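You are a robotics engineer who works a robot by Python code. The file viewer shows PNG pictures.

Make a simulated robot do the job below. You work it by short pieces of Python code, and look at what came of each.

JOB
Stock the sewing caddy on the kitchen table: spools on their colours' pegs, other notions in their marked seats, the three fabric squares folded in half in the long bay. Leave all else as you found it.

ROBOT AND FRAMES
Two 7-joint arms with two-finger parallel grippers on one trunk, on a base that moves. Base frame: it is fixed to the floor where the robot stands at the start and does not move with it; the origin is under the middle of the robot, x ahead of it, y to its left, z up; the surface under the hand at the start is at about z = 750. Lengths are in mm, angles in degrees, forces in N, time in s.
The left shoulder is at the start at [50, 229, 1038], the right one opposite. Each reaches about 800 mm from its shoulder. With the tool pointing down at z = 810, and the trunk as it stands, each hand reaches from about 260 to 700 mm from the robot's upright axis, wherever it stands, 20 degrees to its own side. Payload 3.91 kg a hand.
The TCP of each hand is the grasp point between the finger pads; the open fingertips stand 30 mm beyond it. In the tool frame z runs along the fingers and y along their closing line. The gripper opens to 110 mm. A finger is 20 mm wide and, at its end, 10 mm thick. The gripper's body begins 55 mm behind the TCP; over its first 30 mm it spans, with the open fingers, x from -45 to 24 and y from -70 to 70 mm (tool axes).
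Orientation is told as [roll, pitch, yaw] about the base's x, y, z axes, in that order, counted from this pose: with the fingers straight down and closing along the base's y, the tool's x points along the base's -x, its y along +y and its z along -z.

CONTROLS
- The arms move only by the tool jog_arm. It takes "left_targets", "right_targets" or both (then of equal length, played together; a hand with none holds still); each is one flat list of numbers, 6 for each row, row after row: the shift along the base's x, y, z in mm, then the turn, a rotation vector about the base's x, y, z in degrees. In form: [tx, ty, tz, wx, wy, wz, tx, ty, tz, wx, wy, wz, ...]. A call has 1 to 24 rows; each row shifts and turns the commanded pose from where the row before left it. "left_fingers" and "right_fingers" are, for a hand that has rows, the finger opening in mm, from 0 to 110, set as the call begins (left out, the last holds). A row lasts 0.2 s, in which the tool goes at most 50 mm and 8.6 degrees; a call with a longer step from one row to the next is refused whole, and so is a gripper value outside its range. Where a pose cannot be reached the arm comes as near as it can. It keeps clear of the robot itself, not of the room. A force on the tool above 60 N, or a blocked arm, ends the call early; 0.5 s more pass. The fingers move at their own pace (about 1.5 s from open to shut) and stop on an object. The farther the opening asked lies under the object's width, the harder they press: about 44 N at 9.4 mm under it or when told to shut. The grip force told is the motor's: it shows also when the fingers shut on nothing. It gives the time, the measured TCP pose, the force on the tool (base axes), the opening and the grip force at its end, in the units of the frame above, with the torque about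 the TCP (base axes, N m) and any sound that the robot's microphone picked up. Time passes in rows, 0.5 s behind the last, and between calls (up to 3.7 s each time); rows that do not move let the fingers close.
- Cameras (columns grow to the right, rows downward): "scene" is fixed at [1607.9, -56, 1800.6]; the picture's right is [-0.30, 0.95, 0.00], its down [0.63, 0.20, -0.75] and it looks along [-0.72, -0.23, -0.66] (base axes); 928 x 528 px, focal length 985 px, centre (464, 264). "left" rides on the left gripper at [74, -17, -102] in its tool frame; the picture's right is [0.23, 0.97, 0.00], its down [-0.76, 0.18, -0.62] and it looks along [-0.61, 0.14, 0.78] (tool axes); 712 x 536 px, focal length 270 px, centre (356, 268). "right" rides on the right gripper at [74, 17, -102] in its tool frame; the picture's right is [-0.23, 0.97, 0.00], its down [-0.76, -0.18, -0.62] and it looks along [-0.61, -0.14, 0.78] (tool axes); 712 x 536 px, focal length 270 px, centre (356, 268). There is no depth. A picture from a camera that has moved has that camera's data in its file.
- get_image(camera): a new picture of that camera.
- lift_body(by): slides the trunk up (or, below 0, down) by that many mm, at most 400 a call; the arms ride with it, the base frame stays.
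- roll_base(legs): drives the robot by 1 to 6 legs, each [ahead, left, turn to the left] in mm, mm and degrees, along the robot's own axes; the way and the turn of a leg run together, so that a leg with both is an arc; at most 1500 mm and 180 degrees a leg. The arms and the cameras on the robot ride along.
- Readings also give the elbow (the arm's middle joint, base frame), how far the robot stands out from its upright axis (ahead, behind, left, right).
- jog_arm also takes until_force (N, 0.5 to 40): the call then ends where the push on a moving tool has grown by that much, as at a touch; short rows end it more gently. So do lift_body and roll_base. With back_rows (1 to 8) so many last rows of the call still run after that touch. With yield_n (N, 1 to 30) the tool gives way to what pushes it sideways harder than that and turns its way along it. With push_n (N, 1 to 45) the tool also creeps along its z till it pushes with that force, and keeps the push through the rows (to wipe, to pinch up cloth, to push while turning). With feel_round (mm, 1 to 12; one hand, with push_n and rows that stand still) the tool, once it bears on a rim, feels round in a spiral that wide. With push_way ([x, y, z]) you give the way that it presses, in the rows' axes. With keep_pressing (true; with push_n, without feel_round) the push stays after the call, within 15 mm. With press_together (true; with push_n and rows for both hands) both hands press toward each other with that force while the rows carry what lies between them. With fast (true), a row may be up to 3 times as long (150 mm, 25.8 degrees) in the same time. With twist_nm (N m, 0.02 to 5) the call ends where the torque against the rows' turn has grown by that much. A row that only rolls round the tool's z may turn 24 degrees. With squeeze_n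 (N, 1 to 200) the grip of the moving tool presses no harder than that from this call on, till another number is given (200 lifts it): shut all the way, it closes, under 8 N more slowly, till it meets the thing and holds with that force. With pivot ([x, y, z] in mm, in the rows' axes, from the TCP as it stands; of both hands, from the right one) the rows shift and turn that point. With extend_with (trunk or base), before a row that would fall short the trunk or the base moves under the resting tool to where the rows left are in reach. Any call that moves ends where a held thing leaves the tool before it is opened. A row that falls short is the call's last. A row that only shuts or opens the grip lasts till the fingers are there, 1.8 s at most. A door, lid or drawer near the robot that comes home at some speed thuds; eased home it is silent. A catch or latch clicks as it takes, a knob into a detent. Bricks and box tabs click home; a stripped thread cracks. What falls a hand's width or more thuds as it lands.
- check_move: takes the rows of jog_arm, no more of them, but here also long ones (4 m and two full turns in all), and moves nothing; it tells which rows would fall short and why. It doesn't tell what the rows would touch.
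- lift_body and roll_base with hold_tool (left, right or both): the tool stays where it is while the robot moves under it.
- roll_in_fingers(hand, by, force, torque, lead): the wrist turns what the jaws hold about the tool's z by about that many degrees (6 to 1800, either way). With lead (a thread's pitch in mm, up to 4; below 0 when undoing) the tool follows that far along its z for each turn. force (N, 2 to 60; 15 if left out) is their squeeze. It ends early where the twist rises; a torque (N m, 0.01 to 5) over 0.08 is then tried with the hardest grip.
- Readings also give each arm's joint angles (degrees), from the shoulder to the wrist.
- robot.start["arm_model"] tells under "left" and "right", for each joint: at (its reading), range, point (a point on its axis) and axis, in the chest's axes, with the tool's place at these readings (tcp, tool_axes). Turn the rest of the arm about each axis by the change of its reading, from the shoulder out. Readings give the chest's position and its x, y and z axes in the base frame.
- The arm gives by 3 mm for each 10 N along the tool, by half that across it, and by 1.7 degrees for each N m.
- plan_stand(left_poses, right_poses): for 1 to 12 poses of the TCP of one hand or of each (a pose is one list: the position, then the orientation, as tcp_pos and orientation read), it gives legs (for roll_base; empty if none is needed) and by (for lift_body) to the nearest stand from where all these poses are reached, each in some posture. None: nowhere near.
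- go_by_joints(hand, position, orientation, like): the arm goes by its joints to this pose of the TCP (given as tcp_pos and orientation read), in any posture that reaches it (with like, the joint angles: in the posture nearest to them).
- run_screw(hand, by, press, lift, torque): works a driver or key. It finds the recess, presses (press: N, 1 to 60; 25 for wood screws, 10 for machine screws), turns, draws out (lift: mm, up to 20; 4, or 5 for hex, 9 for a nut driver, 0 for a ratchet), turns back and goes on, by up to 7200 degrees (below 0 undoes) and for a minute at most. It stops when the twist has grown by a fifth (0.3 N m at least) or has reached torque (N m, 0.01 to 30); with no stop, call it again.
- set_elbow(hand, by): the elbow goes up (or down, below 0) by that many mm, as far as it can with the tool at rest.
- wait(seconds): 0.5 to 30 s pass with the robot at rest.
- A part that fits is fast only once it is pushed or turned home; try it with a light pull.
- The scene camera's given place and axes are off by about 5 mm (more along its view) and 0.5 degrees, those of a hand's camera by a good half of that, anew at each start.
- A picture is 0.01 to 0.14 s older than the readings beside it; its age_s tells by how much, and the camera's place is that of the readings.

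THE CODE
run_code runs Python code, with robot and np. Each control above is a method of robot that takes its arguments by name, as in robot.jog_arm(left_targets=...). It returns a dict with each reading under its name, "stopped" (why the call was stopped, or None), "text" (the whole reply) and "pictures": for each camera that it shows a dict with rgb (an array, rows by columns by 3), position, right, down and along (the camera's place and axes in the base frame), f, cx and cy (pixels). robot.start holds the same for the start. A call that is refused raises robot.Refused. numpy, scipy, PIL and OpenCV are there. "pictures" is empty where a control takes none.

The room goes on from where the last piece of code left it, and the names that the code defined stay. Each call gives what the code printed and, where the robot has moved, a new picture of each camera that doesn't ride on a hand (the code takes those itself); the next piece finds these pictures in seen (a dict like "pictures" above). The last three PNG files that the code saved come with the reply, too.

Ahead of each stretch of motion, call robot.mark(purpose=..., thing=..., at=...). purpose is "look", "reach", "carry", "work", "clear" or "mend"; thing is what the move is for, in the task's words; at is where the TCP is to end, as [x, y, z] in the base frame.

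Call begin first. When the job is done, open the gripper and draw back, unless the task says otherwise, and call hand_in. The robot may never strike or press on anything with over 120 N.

Request:
begin()

```text
The code runs in /workdir/runs/start0.
time_s: 0.0
left_tcp_pos: [482.2, -7.3, 959.0]
left_orientation: [0.1, 0.3, 0.5]
left_ft_force: [0.0, 0.0, 0.0]
left_ft_torque: [0.0, 0.0, 0.0]
left_opening: 109.9
left_gripper_force: 0.0
left_joint angles: [99.9, 9.1, -83.5, 75.8, -82.2, 100.4, -111.4]
left_elbow: [354.1, 258.1, 1093.1]
right_tcp_pos: [356.5, -454.2, 940.1]
right_orientation: [-0.5, 0.0, -0.1]
right_ft_force: [0.0, 0.0, 0.0]
right_ft_torque: [0.0, 0.0, 0.0]
right_opening: 109.9
right_gripper_force: 0.1
right_joint angles: [2.7, 104.2, 3.8, 108.1, 105.0, -91.8, 18.6]
right_elbow: [66.1, -529.3, 1116.3]
trunk travel left (down, up): [-258.0, 245.0]
robot x, y, heading: [0.2, 2.5, -0.2]
stands out: [520.0, 300.0, 320.0, 600.0]
chest position: [-0.4, 0.1, 1038.2]
chest axes: [[1.0, 0.0, 0.0], [0.0, 1.0, 0.0], [0.0, 0.0, 1.0]]
at 0 s; pictures: scene
```

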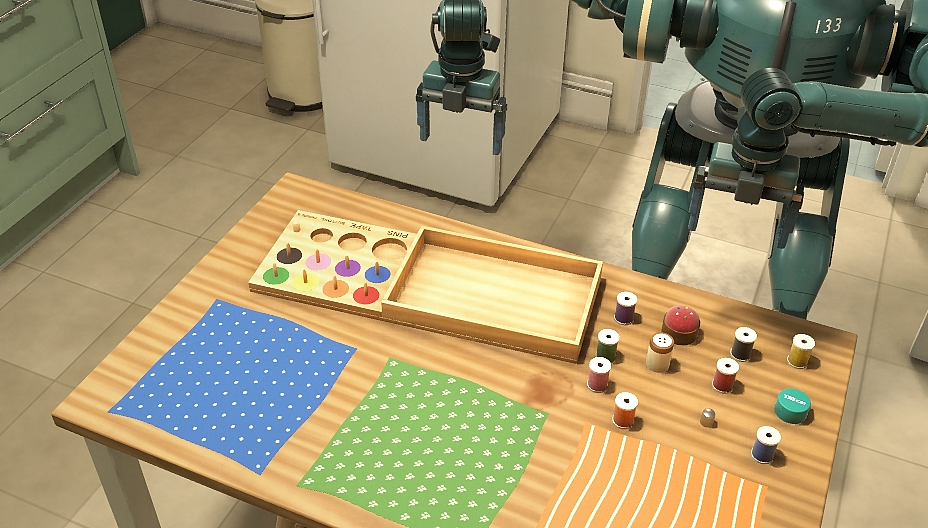

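```python
import numpy as np, cv2, json
from PIL import Image
print(robot.start.keys())
print(robot.start['text'])
print(robot.start['arm_model'])
pics={}
for c in ['scene','left','right']:
    r=robot.get_image(camera=c)
    p=r['pictures'][c]; pics[c]=p
    print(c,{k:v for k,v in p.items() if k!='rgb'})
Image.fromarray(pics['left']['rgb']).resize((1424,1072),Image.LANCZOS).save('l.png')
Image.fromarray(pics['right']['rgb']).resize((1424,1072),Image.LANCZOS).save('r.png')
Image.fromarray(pics['scene']['rgb']).resize((1856,1056),Image.LANCZOS).save('s.png')
```

```text
dict_keys(['stopped', 'text', 'time_s', 'left_tcp_pos', 'left_orientation', 'left_ft_force', 'left_ft_torque', 'left_opening', 'left_gripper_force', 'left_joint angles', 'left_elbow', 'right_tcp_pos', 'right_orientation', 'right_ft_force', 'right_ft_torque', 'right_opening', 'right_gripper_force', 'right_joint angles', 'right_elbow', 'trunk travel left (down, up)', 'robot x, y, heading', 'stands out', 'chest position', 'chest axes', 'pictures', 'arm_model'])
time_s: 0.0
left_tcp_pos: [482.2, -7.3, 959.0]
left_orientation: [0.1, 0.3, 0.5]
left_ft_force: [0.0, 0.0, 0.0]
left_ft_torque: [0.0, 0.0, 0.0]
left_opening: 109.9
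left_gripper_force: 0.0
left_joint angles: [99.9, 9.1, -83.5, 75.8, -82.2, 100.4, -111.4]
left_elbow: [354.1, 258.1, 1093.1]
right_tcp_pos: [356.5, -454.2, 940.1]
right_orientation: [-0.5, 0.0, -0.1]
right_ft_force: [0.0, 0.0, 0.0]
right_ft_torque: [0.0, 0.0, 0.0]
right_opening: 109.9
right_gripper_force: 0.1
right_joint angles: [2.7, 104.2, 3.8, 108.1, 105.0, -91.8, 18.6]
right_elbow: [66.1, -529.3, 1116.3]
trunk travel left (down, up): [-258.0, 245.0]
robot x, y, heading: [0.2, 2.5, -0.2]
stands out: [520.0, 300.0, 320.0, 600.0]
chest position: [-0.4, 0.1, 1038.2]
chest axes: [[1.0, 0.0, 0.0], [0.0, 1.0, 0.0], [0.0, 0.0, 1.0]]
{'left': {'at': [99.87, 9.05, -83.47, 75.84, -82.17, 100.36, -111.44], 'range': [[-66.0, 170.0], [-23.0, 147.0], [-147.0, 147.0], [2.0, 144.0], [-164.0, 164.0], [-115.0, 115.0], [-172.0, 172.0]], 'point': [[50.0, 164.6, 0.0], [50.0, 229.0, 0.0], [140.5, 243.6, 15.7], [354.3, 258.2, 55.2], [407.9, 178.4, 74.8], [483.0, -7.8, 110.7], [482.8, -7.7, 55.7]], 'axis': [[0.0, -1.0, 0.0], [-0.1714, 0.0, 0.9852], [-0.9729, -0.1574, -0.1693], [0.1879, -0.1123, -0.9757], [-0.3684, 0.9128, -0.1761], [0.9276, 0.3736, -0.0039], [0.0051, -0.0021, 1.0]], 'slides': [False, False, False, False, False, False, False], 'tcp': [482.1, -7.4, -79.3], 'tool_axes': [[-0.9999, -0.0088, 0.0051], [-0.0088, 1.0, 0.0022], [-0.0051, 0.0021, -1.0]]}, 'right': {'at': [2.68, 104.18, 3.77, 108.15, 104.97, -91.83, 18.62], 'range': [[-66.0, 170.0], [-23.0, 147.0], [-147.0, 147.0], [2.0, 144.0], [-164.0, 164.0], [-115.0, 115.0], [-172.0, 172.0]], 'point': [[50.0, -164.6, 0.0], [50.0, -229.0, 0.0], [48.9, -319.2, 22.8], [66.3, -529.2, 78.0], [163.3, -517.1, 86.1], [356.7, -452.4, 92.0], [356.7, -452.9, 37.0]], 'axis': [[0.0, -1.0, 0.0], [-0.9989, 0.0, -0.0468], [-0.0115, -0.9695, 0.2446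], [-0.1109, 0.2444, 0.9633], [0.9479, 0.3173, 0.0287], [0.3171, -0.9483, 0.009], [-0.0003, -0.0096, -1.0]], 'slides': [False, False, False, False, False, False, False], 'tcp': [356.6, -454.2, -98.0], 'tool_axes': [[-1.0, 0.0023, 0.0003], [0.0023, 1.0, -0.0096], [-0.0003, -0.0096, -1.0]]}}
scene {'position': array([1607.9,  -56. , 1800.6]), 'right': array([-0.2999,  0.954 ,  0.    ]), 'down': array([ 0.6271,  0.1971, -0.7536]), 'along': array([-0.7189, -0.226 , -0.6574]), 'f': 985.3, 'cx': 464.0, 'cy': 264.0, 'age_s': 0.044}
left {'position': array([ 408.8,  -25.4, 1061.5]), 'right': array([-0.2375,  0.9714,  0.0035]), 'down': array([0.7633, 0.1844, 0.6191]), 'along': array([ 0.6007,  0.1497, -0.7853]), 'f': 270.3, 'cx': 356.0, 'cy': 268.0, 'age_s': 0.028}
right {'position': array([ 282.8, -435.8, 1043.1]), 'right': array([ 0.2276,  0.9737, -0.0095]), 'down': array([ 0.7621, -0.172 ,  0.6243]), 'along': array([ 0.6063, -0.1494, -0.7811]), 'f': 270.3, 'cx': 356.0, 'cy': 268.0, 'age_s': 0.023}
at 0 s; pictures: l.png, r.png, s.png
```

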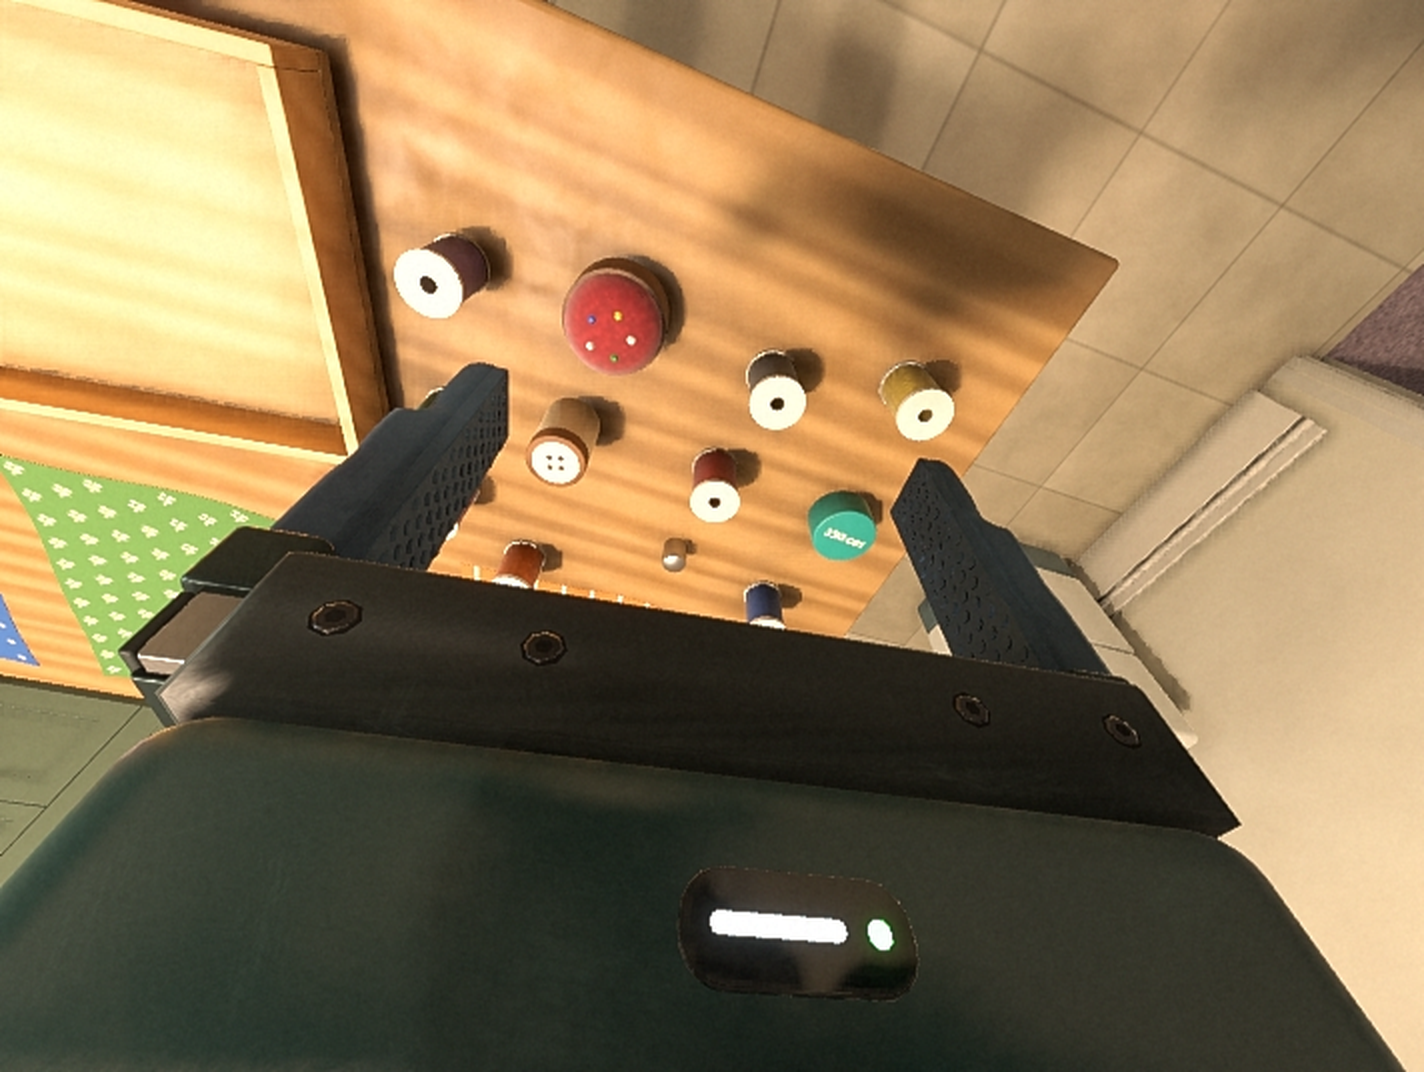

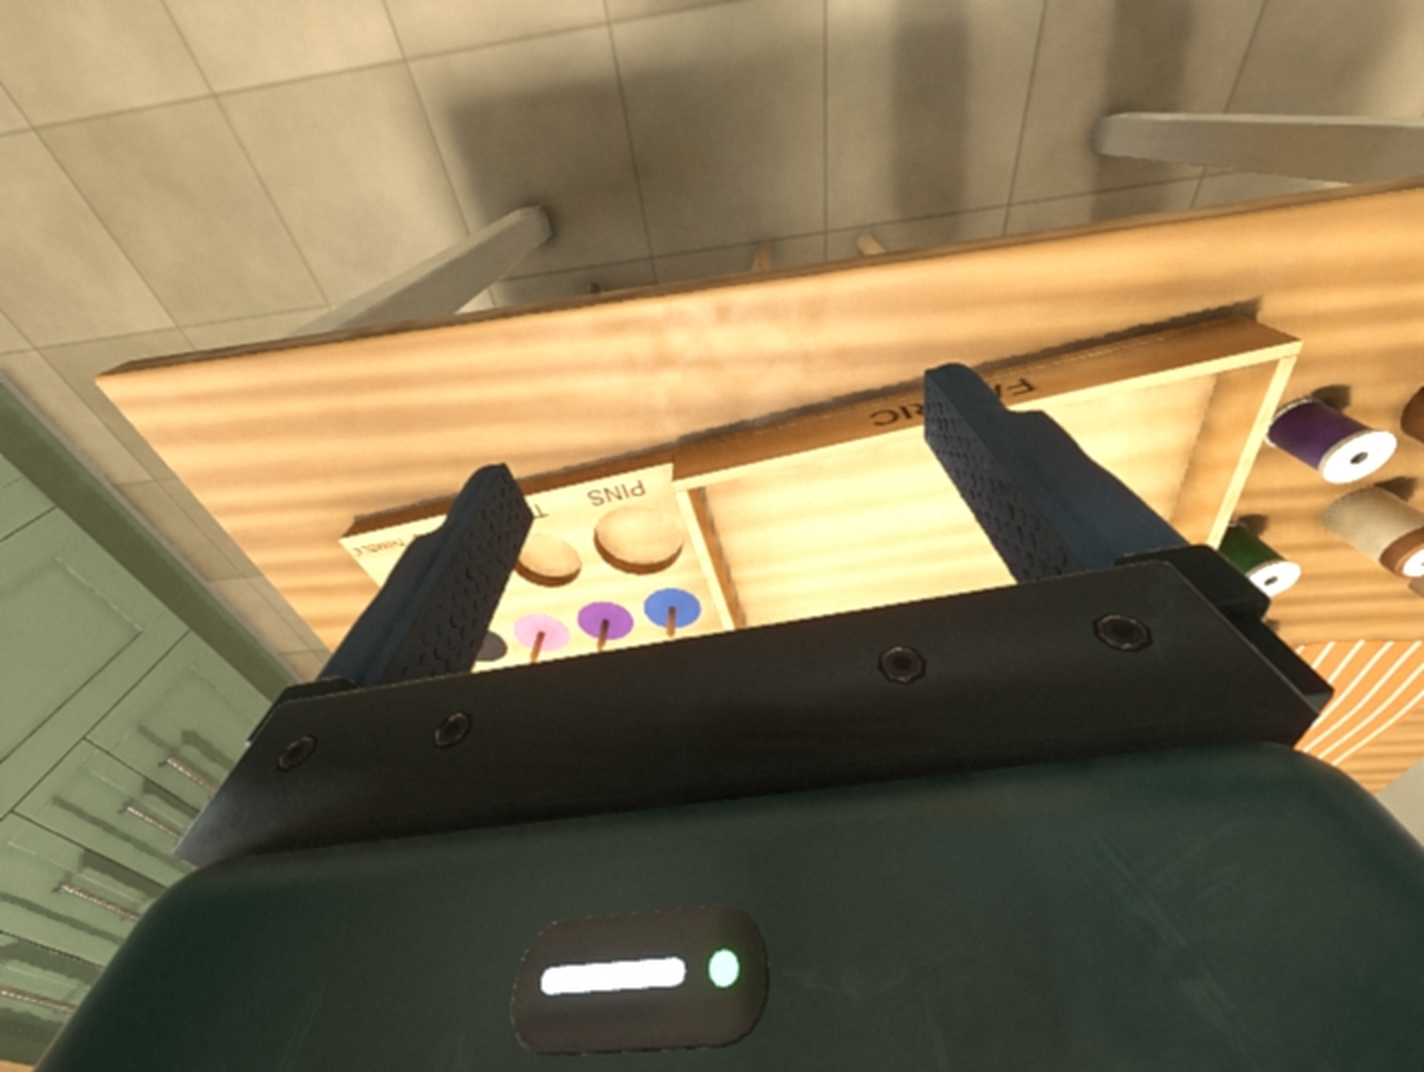

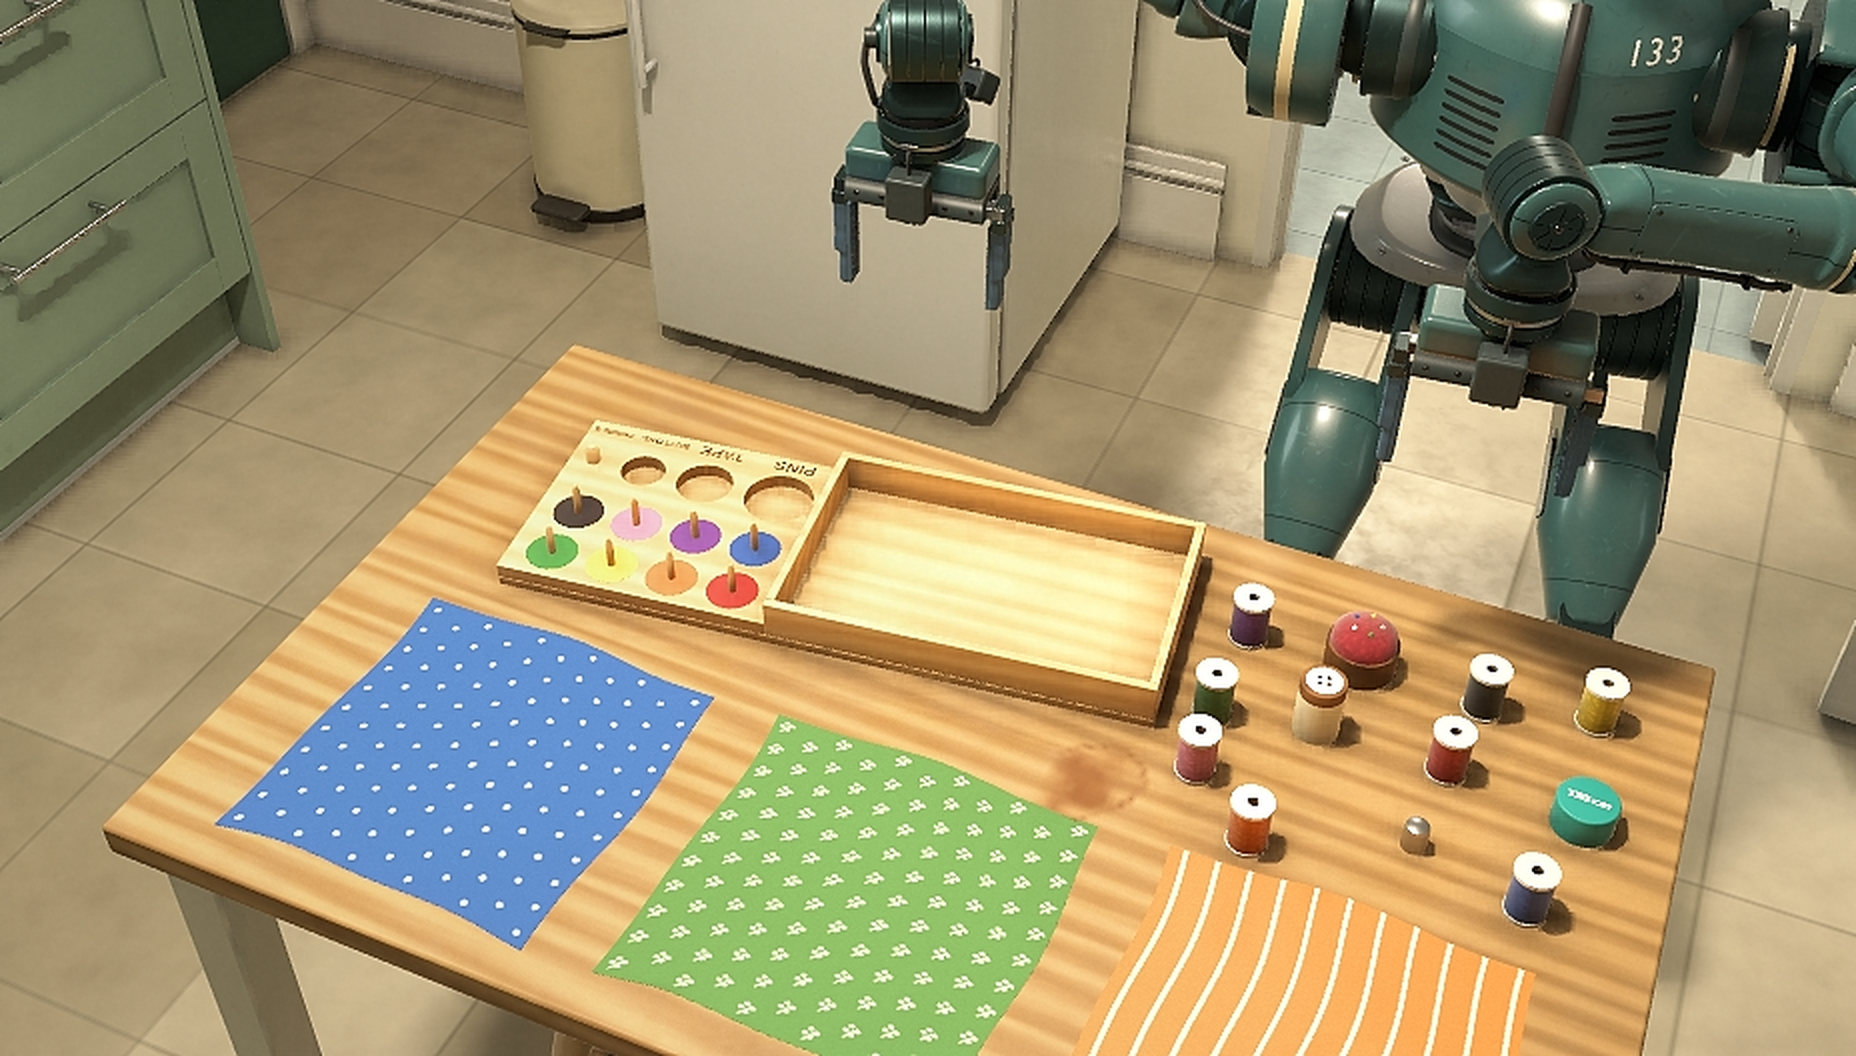

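```python
def ray(p,u,v):
    d=p['along']+p['right']*(u-p['cx'])/p['f']+p['down']*(v-p['cy'])/p['f']
    return d/np.linalg.norm(d)
def onz(p,u,v,z):
    d=ray(p,u,v); t=(z-p['position'][2])/d[2]; return p['position']+t*d
def proj(p,X):
    d=np.array(X,float)-p['position']; zz=d@p['along']
    return np.stack([p['cx']+p['f']*(d@p['right'])/zz, p['cy']+p['f']*(d@p['down'])/zz],-1)
def tri(obs):
    A=np.zeros((3,3)); b=np.zeros(3)
    for p,u,v in obs:
        d=ray(p,u,v); M=np.eye(3)-np.outer(d,d); A+=M; b+=M@p['position']
    X=np.linalg.solve(A,b)
    res=[np.linalg.norm(np.cross(X-p['position'],ray(p,u,v))) for p,u,v in obs]
    return X,res
def crop(p,x0,y0,x1,y1,s,name,grid=10):
    im=p['rgb'][y0:y1,x0:x1]
    im=cv2.resize(im,None,fx=s,fy=s,interpolation=cv2.INTER_CUBIC).copy()
    if grid:
        for x in range((x0//grid+1)*grid,x1,grid):
            X=int((x-x0)*s); cv2.line(im,(X,0),(X,8),(0,255,255),1)
            if x%(2*grid)==0: cv2.putText(im,str(x),(X-12,20),0,0.4,(0,255,255),1)
        for y in range((y0//grid+1)*grid,y1,grid):
            Y=int((y-y0)*s); cv2.line(im,(0,Y),(8,Y),(0,255,255),1)
            if y%(2*grid)==0: cv2.putText(im,str(y),(10,Y+4),0,0.4,(0,255,255),1)
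    Image.fromarray(im).save(name)
np.set_printoptions(precision=1,suppress=True)
S0=pics['scene'];L0=pics['left'];R0=pics['right']
# average multiple scene frames
def avg(cam,n=6):
    ps=[robot.get_image(camera=cam)['pictures'][cam] for i in range(n)]
    p=dict(ps[-1]); p['rgb']=np.mean([q['rgb'].astype(float) for q in ps],0).round().astype(np.uint8); return p
S0=avg('scene');L0=avg('left');R0=avg('right')
crop(S0,235,195,445,325,8,'a.png')
crop(S0,570,275,830,475,6,'b.png')
crop(R0,150,210,400,350,6,'c.png')
for n,uv in dict(t1=(287,173),t2=(857,336),t3=(52,414),b1=(217,299),b2=(357,349),b3=(261,475),b4=(108,412),g1=(390,357),g2=(548,414),g4=(297,486),o1=(585,424),o2=(768,486)).items():
    print(n,onz(S0,*uv,750))
```

```text
t1 [ 315.8 -798.8  750. ]
t2 [439.  193.1 750. ]
t3 [ 930.3 -865.5  750. ]
b1 [ 653.6 -759.5  750. ]
b2 [ 688.4 -510.6  750. ]
b3 [ 937.1 -544.   750. ]
b4 [ 903.9 -793.7  750. ]
g1 [ 689.  -458.4  750. ]
g2 [ 724.8 -212.   750. ]
g4 [ 938.9 -492.   750. ]
o1 [ 726.9 -159.5  750. ]
o2 [756.8  87.2 750. ]
at 0 s; pictures: a.png, b.png, c.png
```

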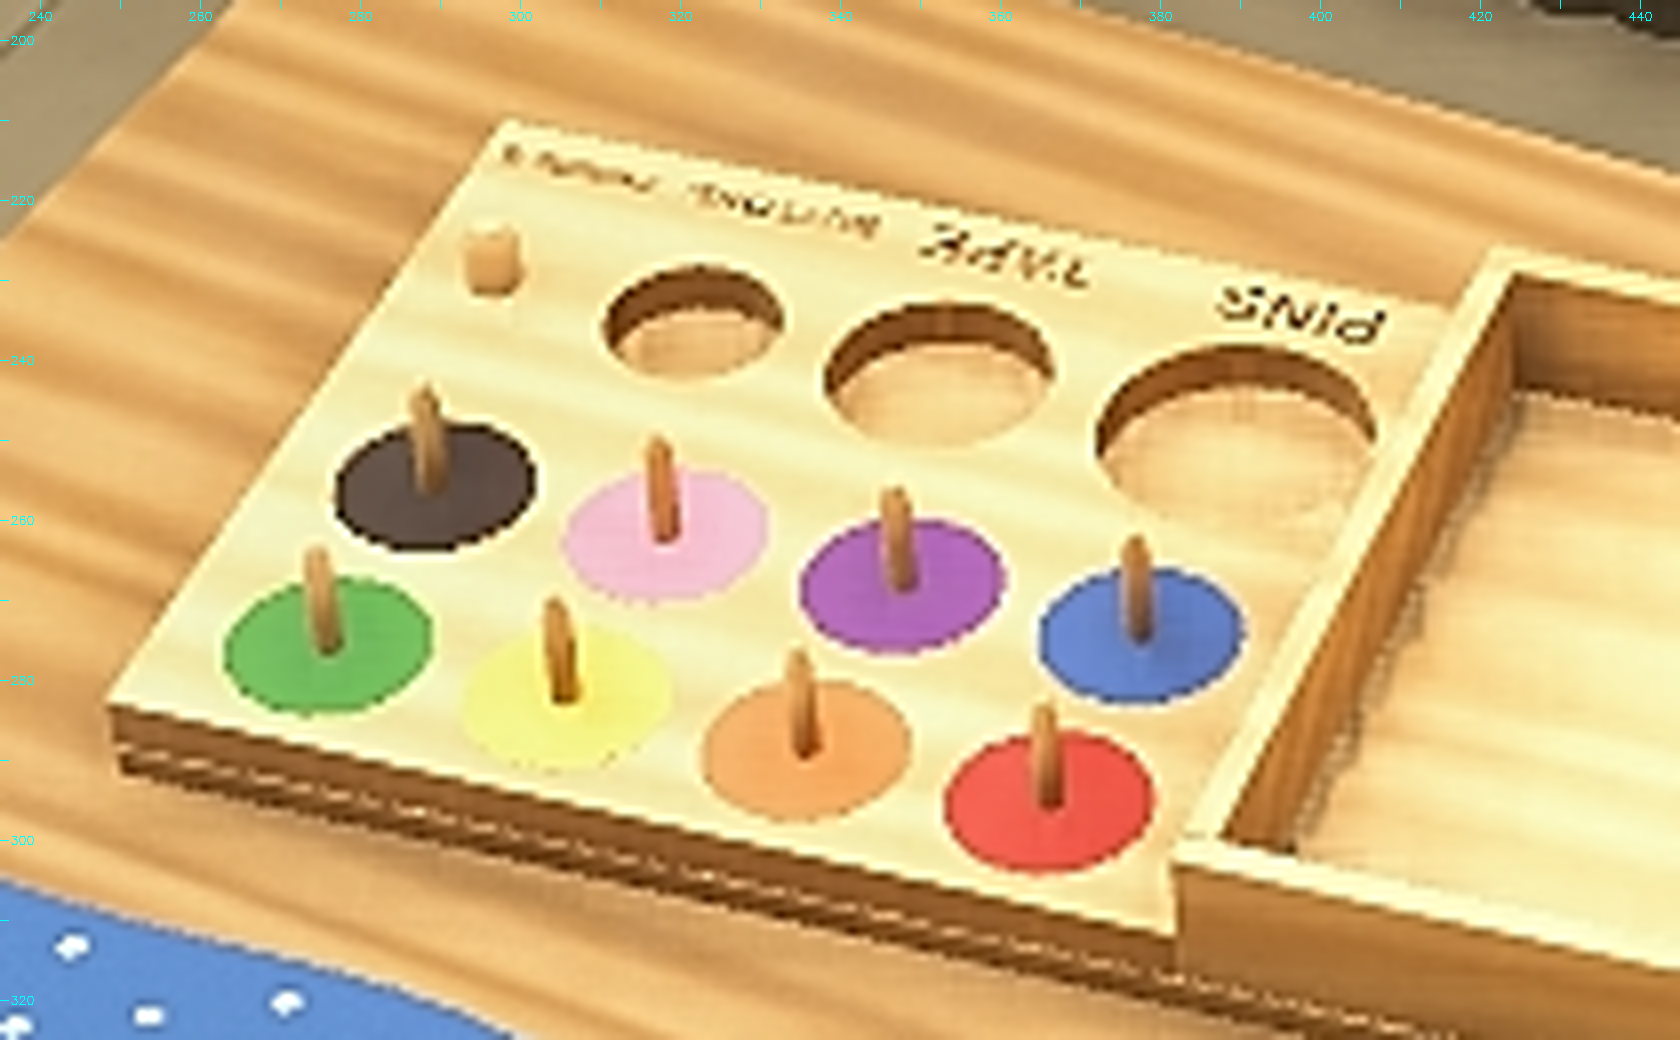

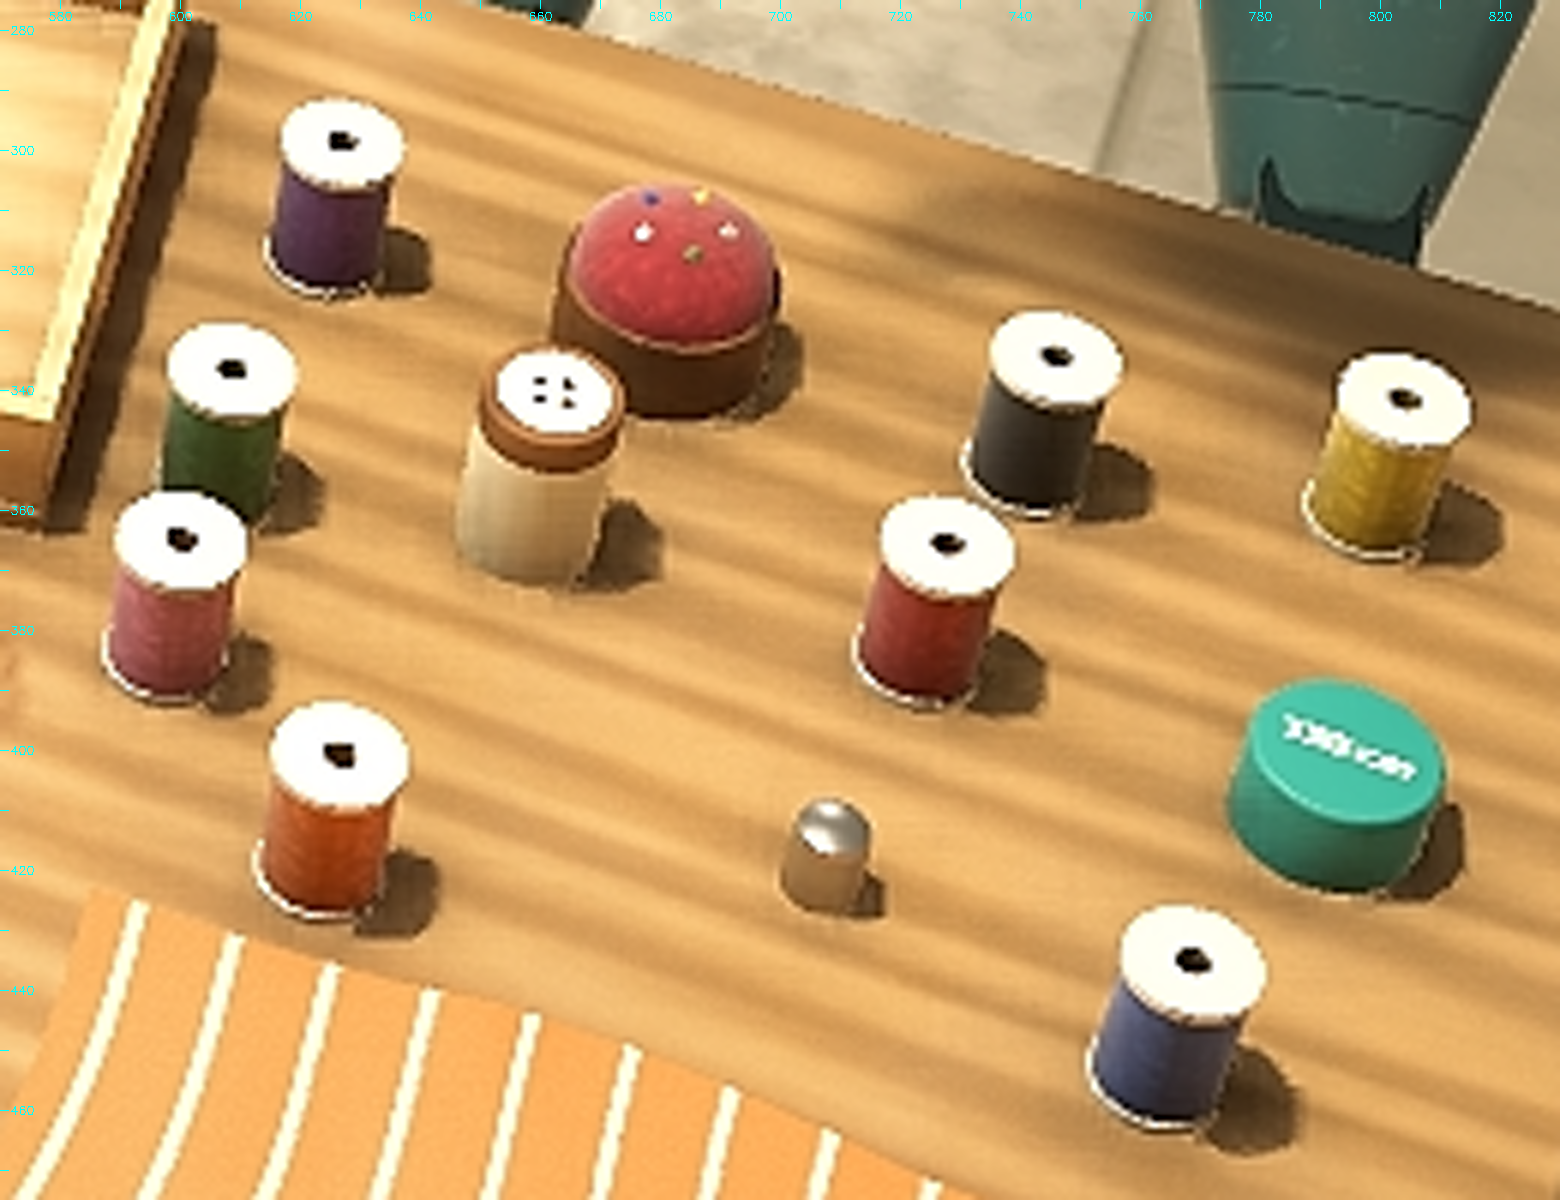

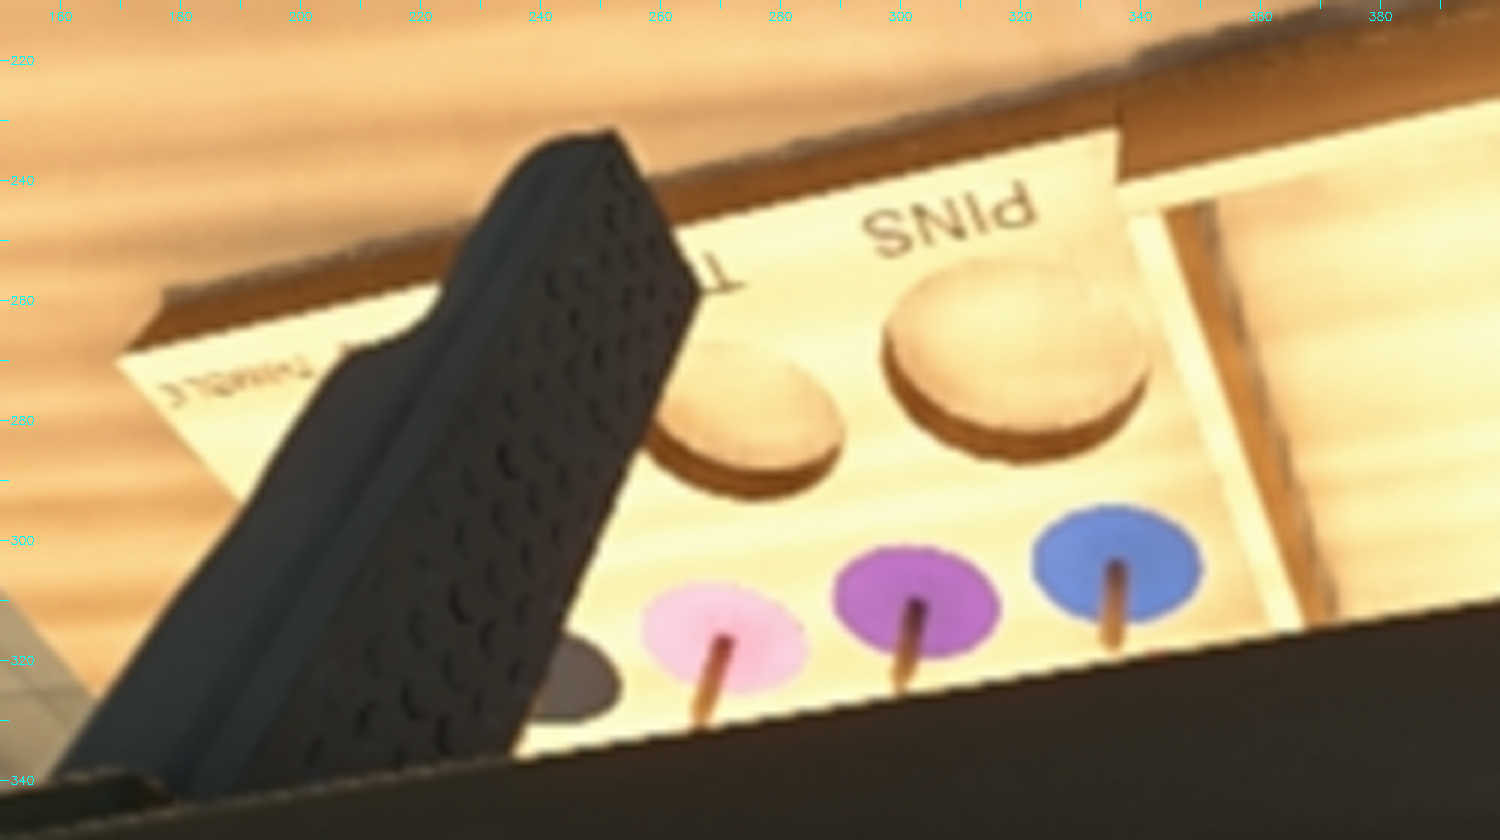

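```python
A=lambda X,Y:(235+X/8,195+Y/8)
B=lambda X,Y:(570+X/6,275+Y/6)
C=lambda X,Y:(150+X/6,210+Y/6)
sp=dict(purple=B(342,141),green=B(232,369),pink=B(181,540),orange=B(339,754),black=B(1056,356),yellow=B(1404,399),red=B(947,543),blue=B(1193,961),buttons=B(554,391),tape=B(1346,751))
lp=dict(purple=(428,285),black=(777,404),yellow=(925,415),red=(714,502),buttons=(556,462),tape=(843,537))
for k in lp:
    print(k,*tri([(S0,*sp[k]),(L0,lp[k][0]/2,lp[k][1]/2)]))
print('table corner',*tri([(S0,857,336),(L0,1118/2,262/2)]))
print('table corner',*tri([(S0,287,173),(R0,97/2,378/2)]))
disc=dict(black=A(436,487),pink=A(665,536),purple=A(902,585),blue=A(1141,635),green=A(328,646),yellow=A(566,696),orange=A(806,749),red=A(1049,802))
tip=dict(black=A(426,385),pink=A(658,437),purple=A(895,487),blue=A(1135,537),green=A(317,548),yellow=A(556,598),orange=A(799,650),red=A(1044,703))
rd=dict(pink=C(724,637),purple=C(917,601),blue=C(1117,564))
for k in rd: print(k,*tri([(S0,*disc[k]),(R0,*rd[k])]))
print('tip blue',*tri([(S0,*tip['blue']),(R0,*C(1112,650))]))
print('tip purple',*tri([(S0,*tip['purple']),(R0,*C(900,690))]))
print('corner',*tri([(S0,*A(505,120)),(R0,*C(114,360))]))
print('bay corner',*tri([(S0,603,262),(R0,1302/2,341/2)]))
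print('bay corner',*tri([(S0,603,262),(L0,271/2,44/2)]))
for k in sp: print(k,onz(S0,*sp[k],792))
for k in disc: print(k,onz(S0,*disc[k],770))
crop(L0,180,100,500,320,5,'a.png')
crop(S0,370,215,620,375,6,'b.png')
```

```text
purple [ 503.2 -143.3  786.9] [np.float64(3.6928478721020266), np.float64(3.692847872102103)]
black [522.4  35.4 786. ] [np.float64(4.269345353717188), np.float64(4.269345353717123)]
yellow [509.8 116.5 785.4] [np.float64(4.599060325963949), np.float64(4.599060325963968)]
red [593.1  17.3 786.1] [np.float64(4.613079973445603), np.float64(4.613079973445643)]
buttons [581.7 -77.8 794.7] [np.float64(4.590967618420727), np.float64(4.590967618420705)]
tape [612.3 113.1 768.6] [np.float64(5.161374396181194), np.float64(5.161374396181243)]
table corner [420.8 200.6 737.9] [np.float64(5.099972846114202), np.float64(5.0999728461140545)]
table corner [ 320.7 -796.8  755.8] [np.float64(1.864567050320352), np.float64(1.8645670503202543)]
pink [ 551.5 -631.   775.6] [np.float64(0.33148118469686755), np.float64(0.33148118469679055)]
purple [ 550.5 -580.5  774.8] [np.float64(0.014258641453384234), np.float64(0.014258641453285035)]
blue [ 549.6 -530.2  774.1] [np.float64(0.31079142184754377), np.float64(0.3107914218474375)]
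tip blue [ 550.2 -529.6  800.2] [np.float64(0.23307030444469648), np.float64(0.23307030444468546)]
tip purple [ 551.3 -579.8  801.4] [np.float64(0.49193636774645616), np.float64(0.4919363677464175)]
corner [ 439.3 -717.9  777.5] [np.float64(1.6383295180018136), np.float64(1.6383295180018942)]
bay corner [ 428.5 -195.5  788.8] [np.float64(3.0971724769443205), np.float64(3.097172476944288)]
bay corner [ 428.4 -195.5  783.7] [np.float64(3.1795400720267573), np.float64(3.1795400720266898)]
purple [ 506.7 -146.4  792. ]
green [ 593.7 -157.1  792. ]
pink [ 652.3 -157.5  792. ]
orange [ 705.9 -110.7  792. ]
black [530.1  30.7 792. ]
yellow [519.9 111.1 792. ]
red [599.9  12.3 792. ]
blue [708.8  76.3 792. ]
buttons [578.  -82.4 792. ]
tape [637.4 104.4 792. ]
black [ 546.  -683.7  770. ]
pink [ 546.  -633.7  770. ]
purple [ 545.6 -582.9  770. ]
blue [ 545.3 -532.4  770. ]
green [ 596.1 -683.4  770. ]
yellow [ 595.6 -632.8  770. ]
orange [ 595.7 -582.2  770. ]
red [ 595.6 -531.8  770. ]
at 0 s; pictures: a.png, b.png
```

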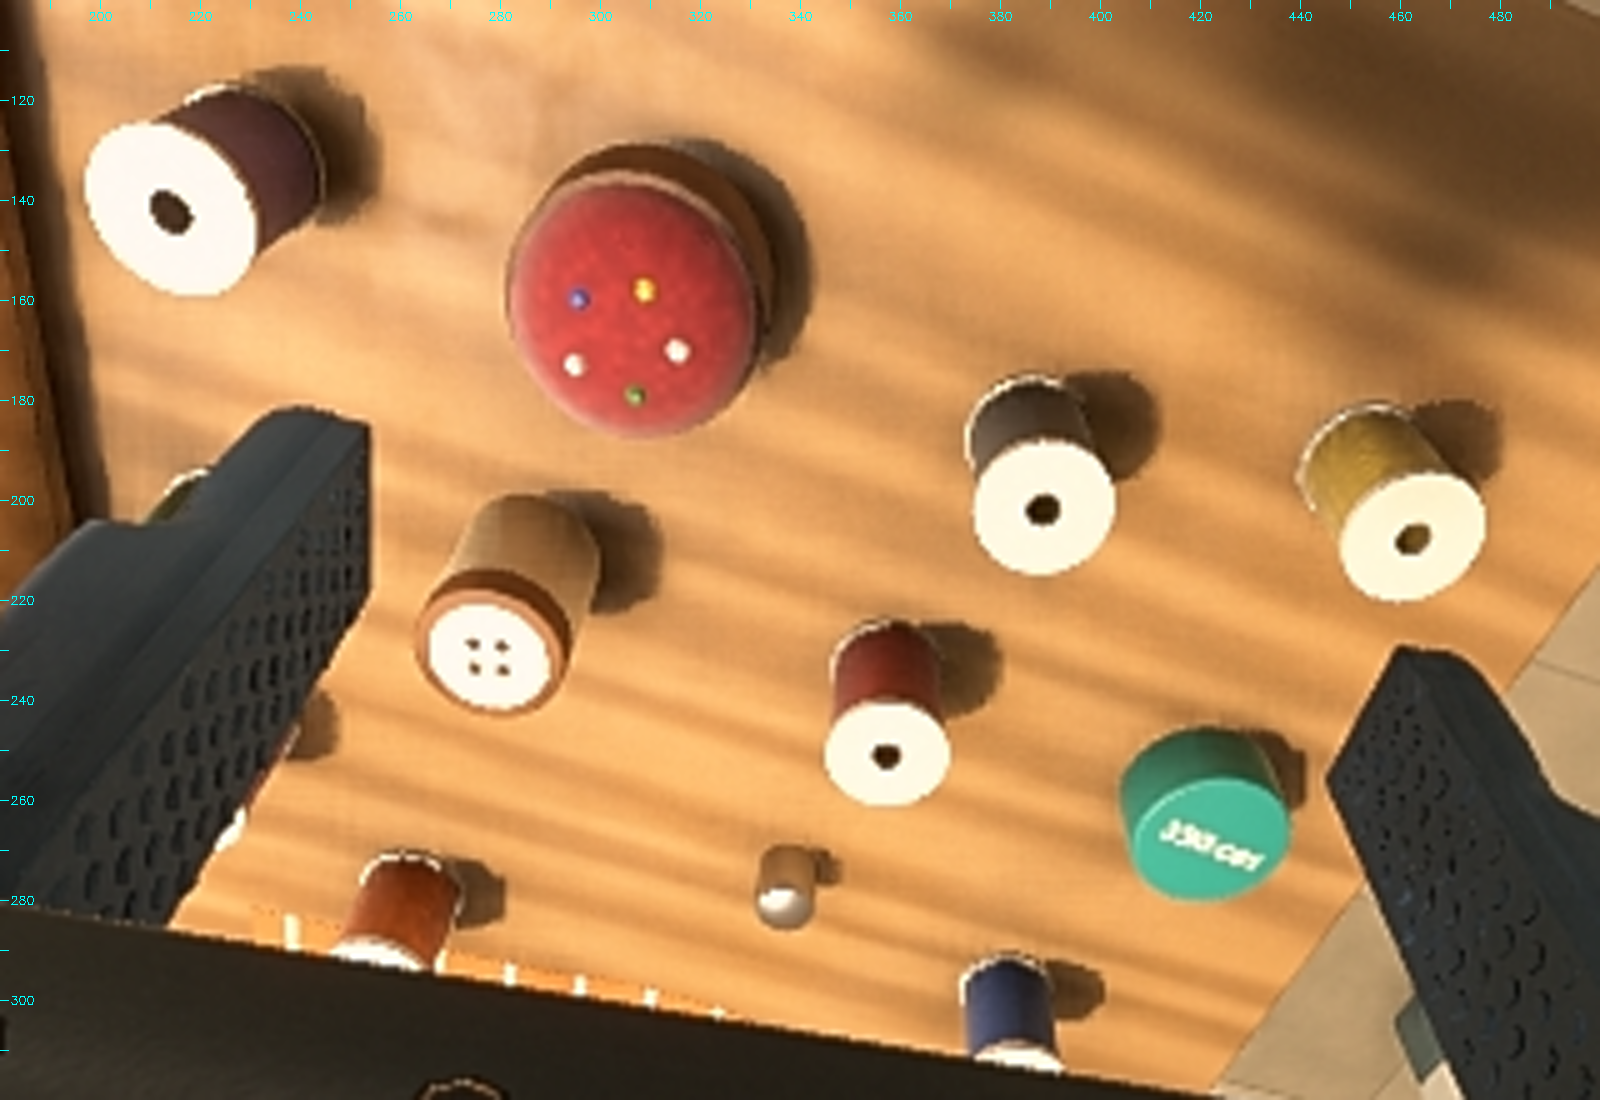

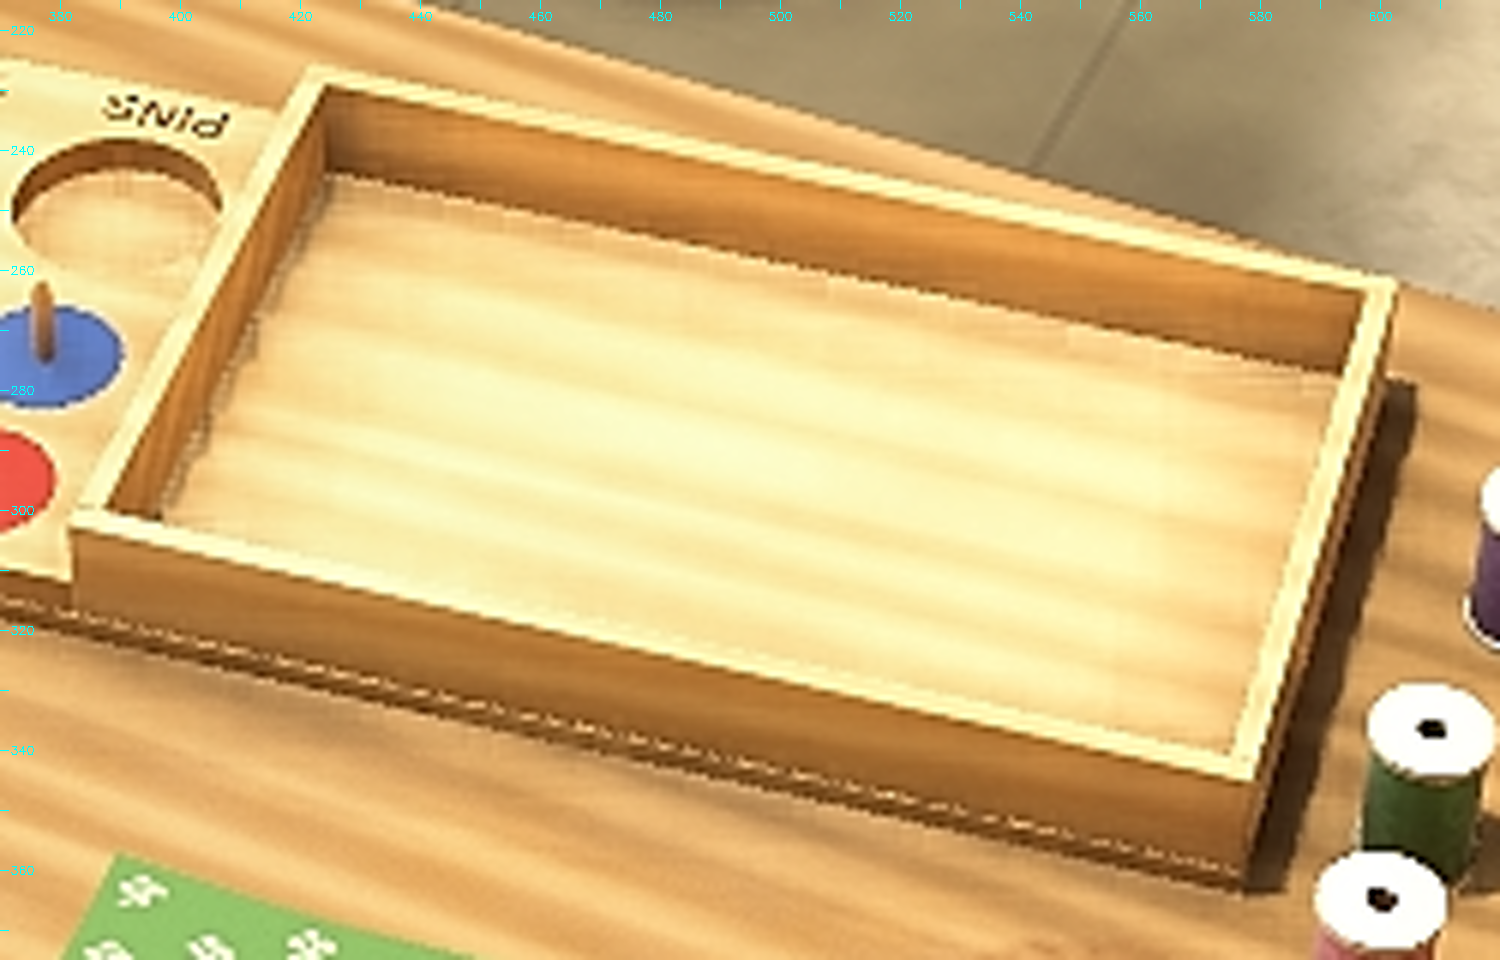

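```python
print('legs',onz(R0,540/2,225/2,0),onz(R0,1105/2,135/2,0),onz(R0,762/2,245/2,0),onz(R0,865/2,240/2,0),onz(R0,595/2,287/2,0))
poses=[[709,76,800,0,0,30],[520,111,800,0,0,30],[596,-683,810,0,0,0],[596,-683,880,0,0,0],[480,-690,810,0,0,0],[480,-530,810,0,0,0]]
r=robot.plan_stand(right_poses=poses); print(r['text'])
for lp_,rp_ in [([[812,-540,780,0,0,90]],[[780,-765,780,0,0,-90]]),([[882,60,780,0,0,90]],[[852,-165,780,0,0,-90]]),([[960,-230,780,0,0,0]],[[935,-480,780,0,0,0]])]:
    r=robot.plan_stand(left_poses=lp_,right_poses=rp_); print(r['text'])
crop(S0,600,0,928,340,4,'a.png',20)
```

```text
legs [ 370.4 -766.2    0. ] [454.9 136.2   0. ] [ 485.4 -404.8    0. ] [ 517.7 -231.6    0. ] [ 484.3 -710.5    0. ]
legs: [[150.0, -75.0, 0.0], [0.0, 0.0, 30.0]]
by: 0.0
legs: [[1200.0, -600.0, 0.0]]
by: 0.0
legs: [[1200.0, -225.0, 0.0]]
by: 0.0
legs: [[1200.0, -225.0, 0.0]]
by: 0.0
at 0 s; pictures: scene, a.png
```

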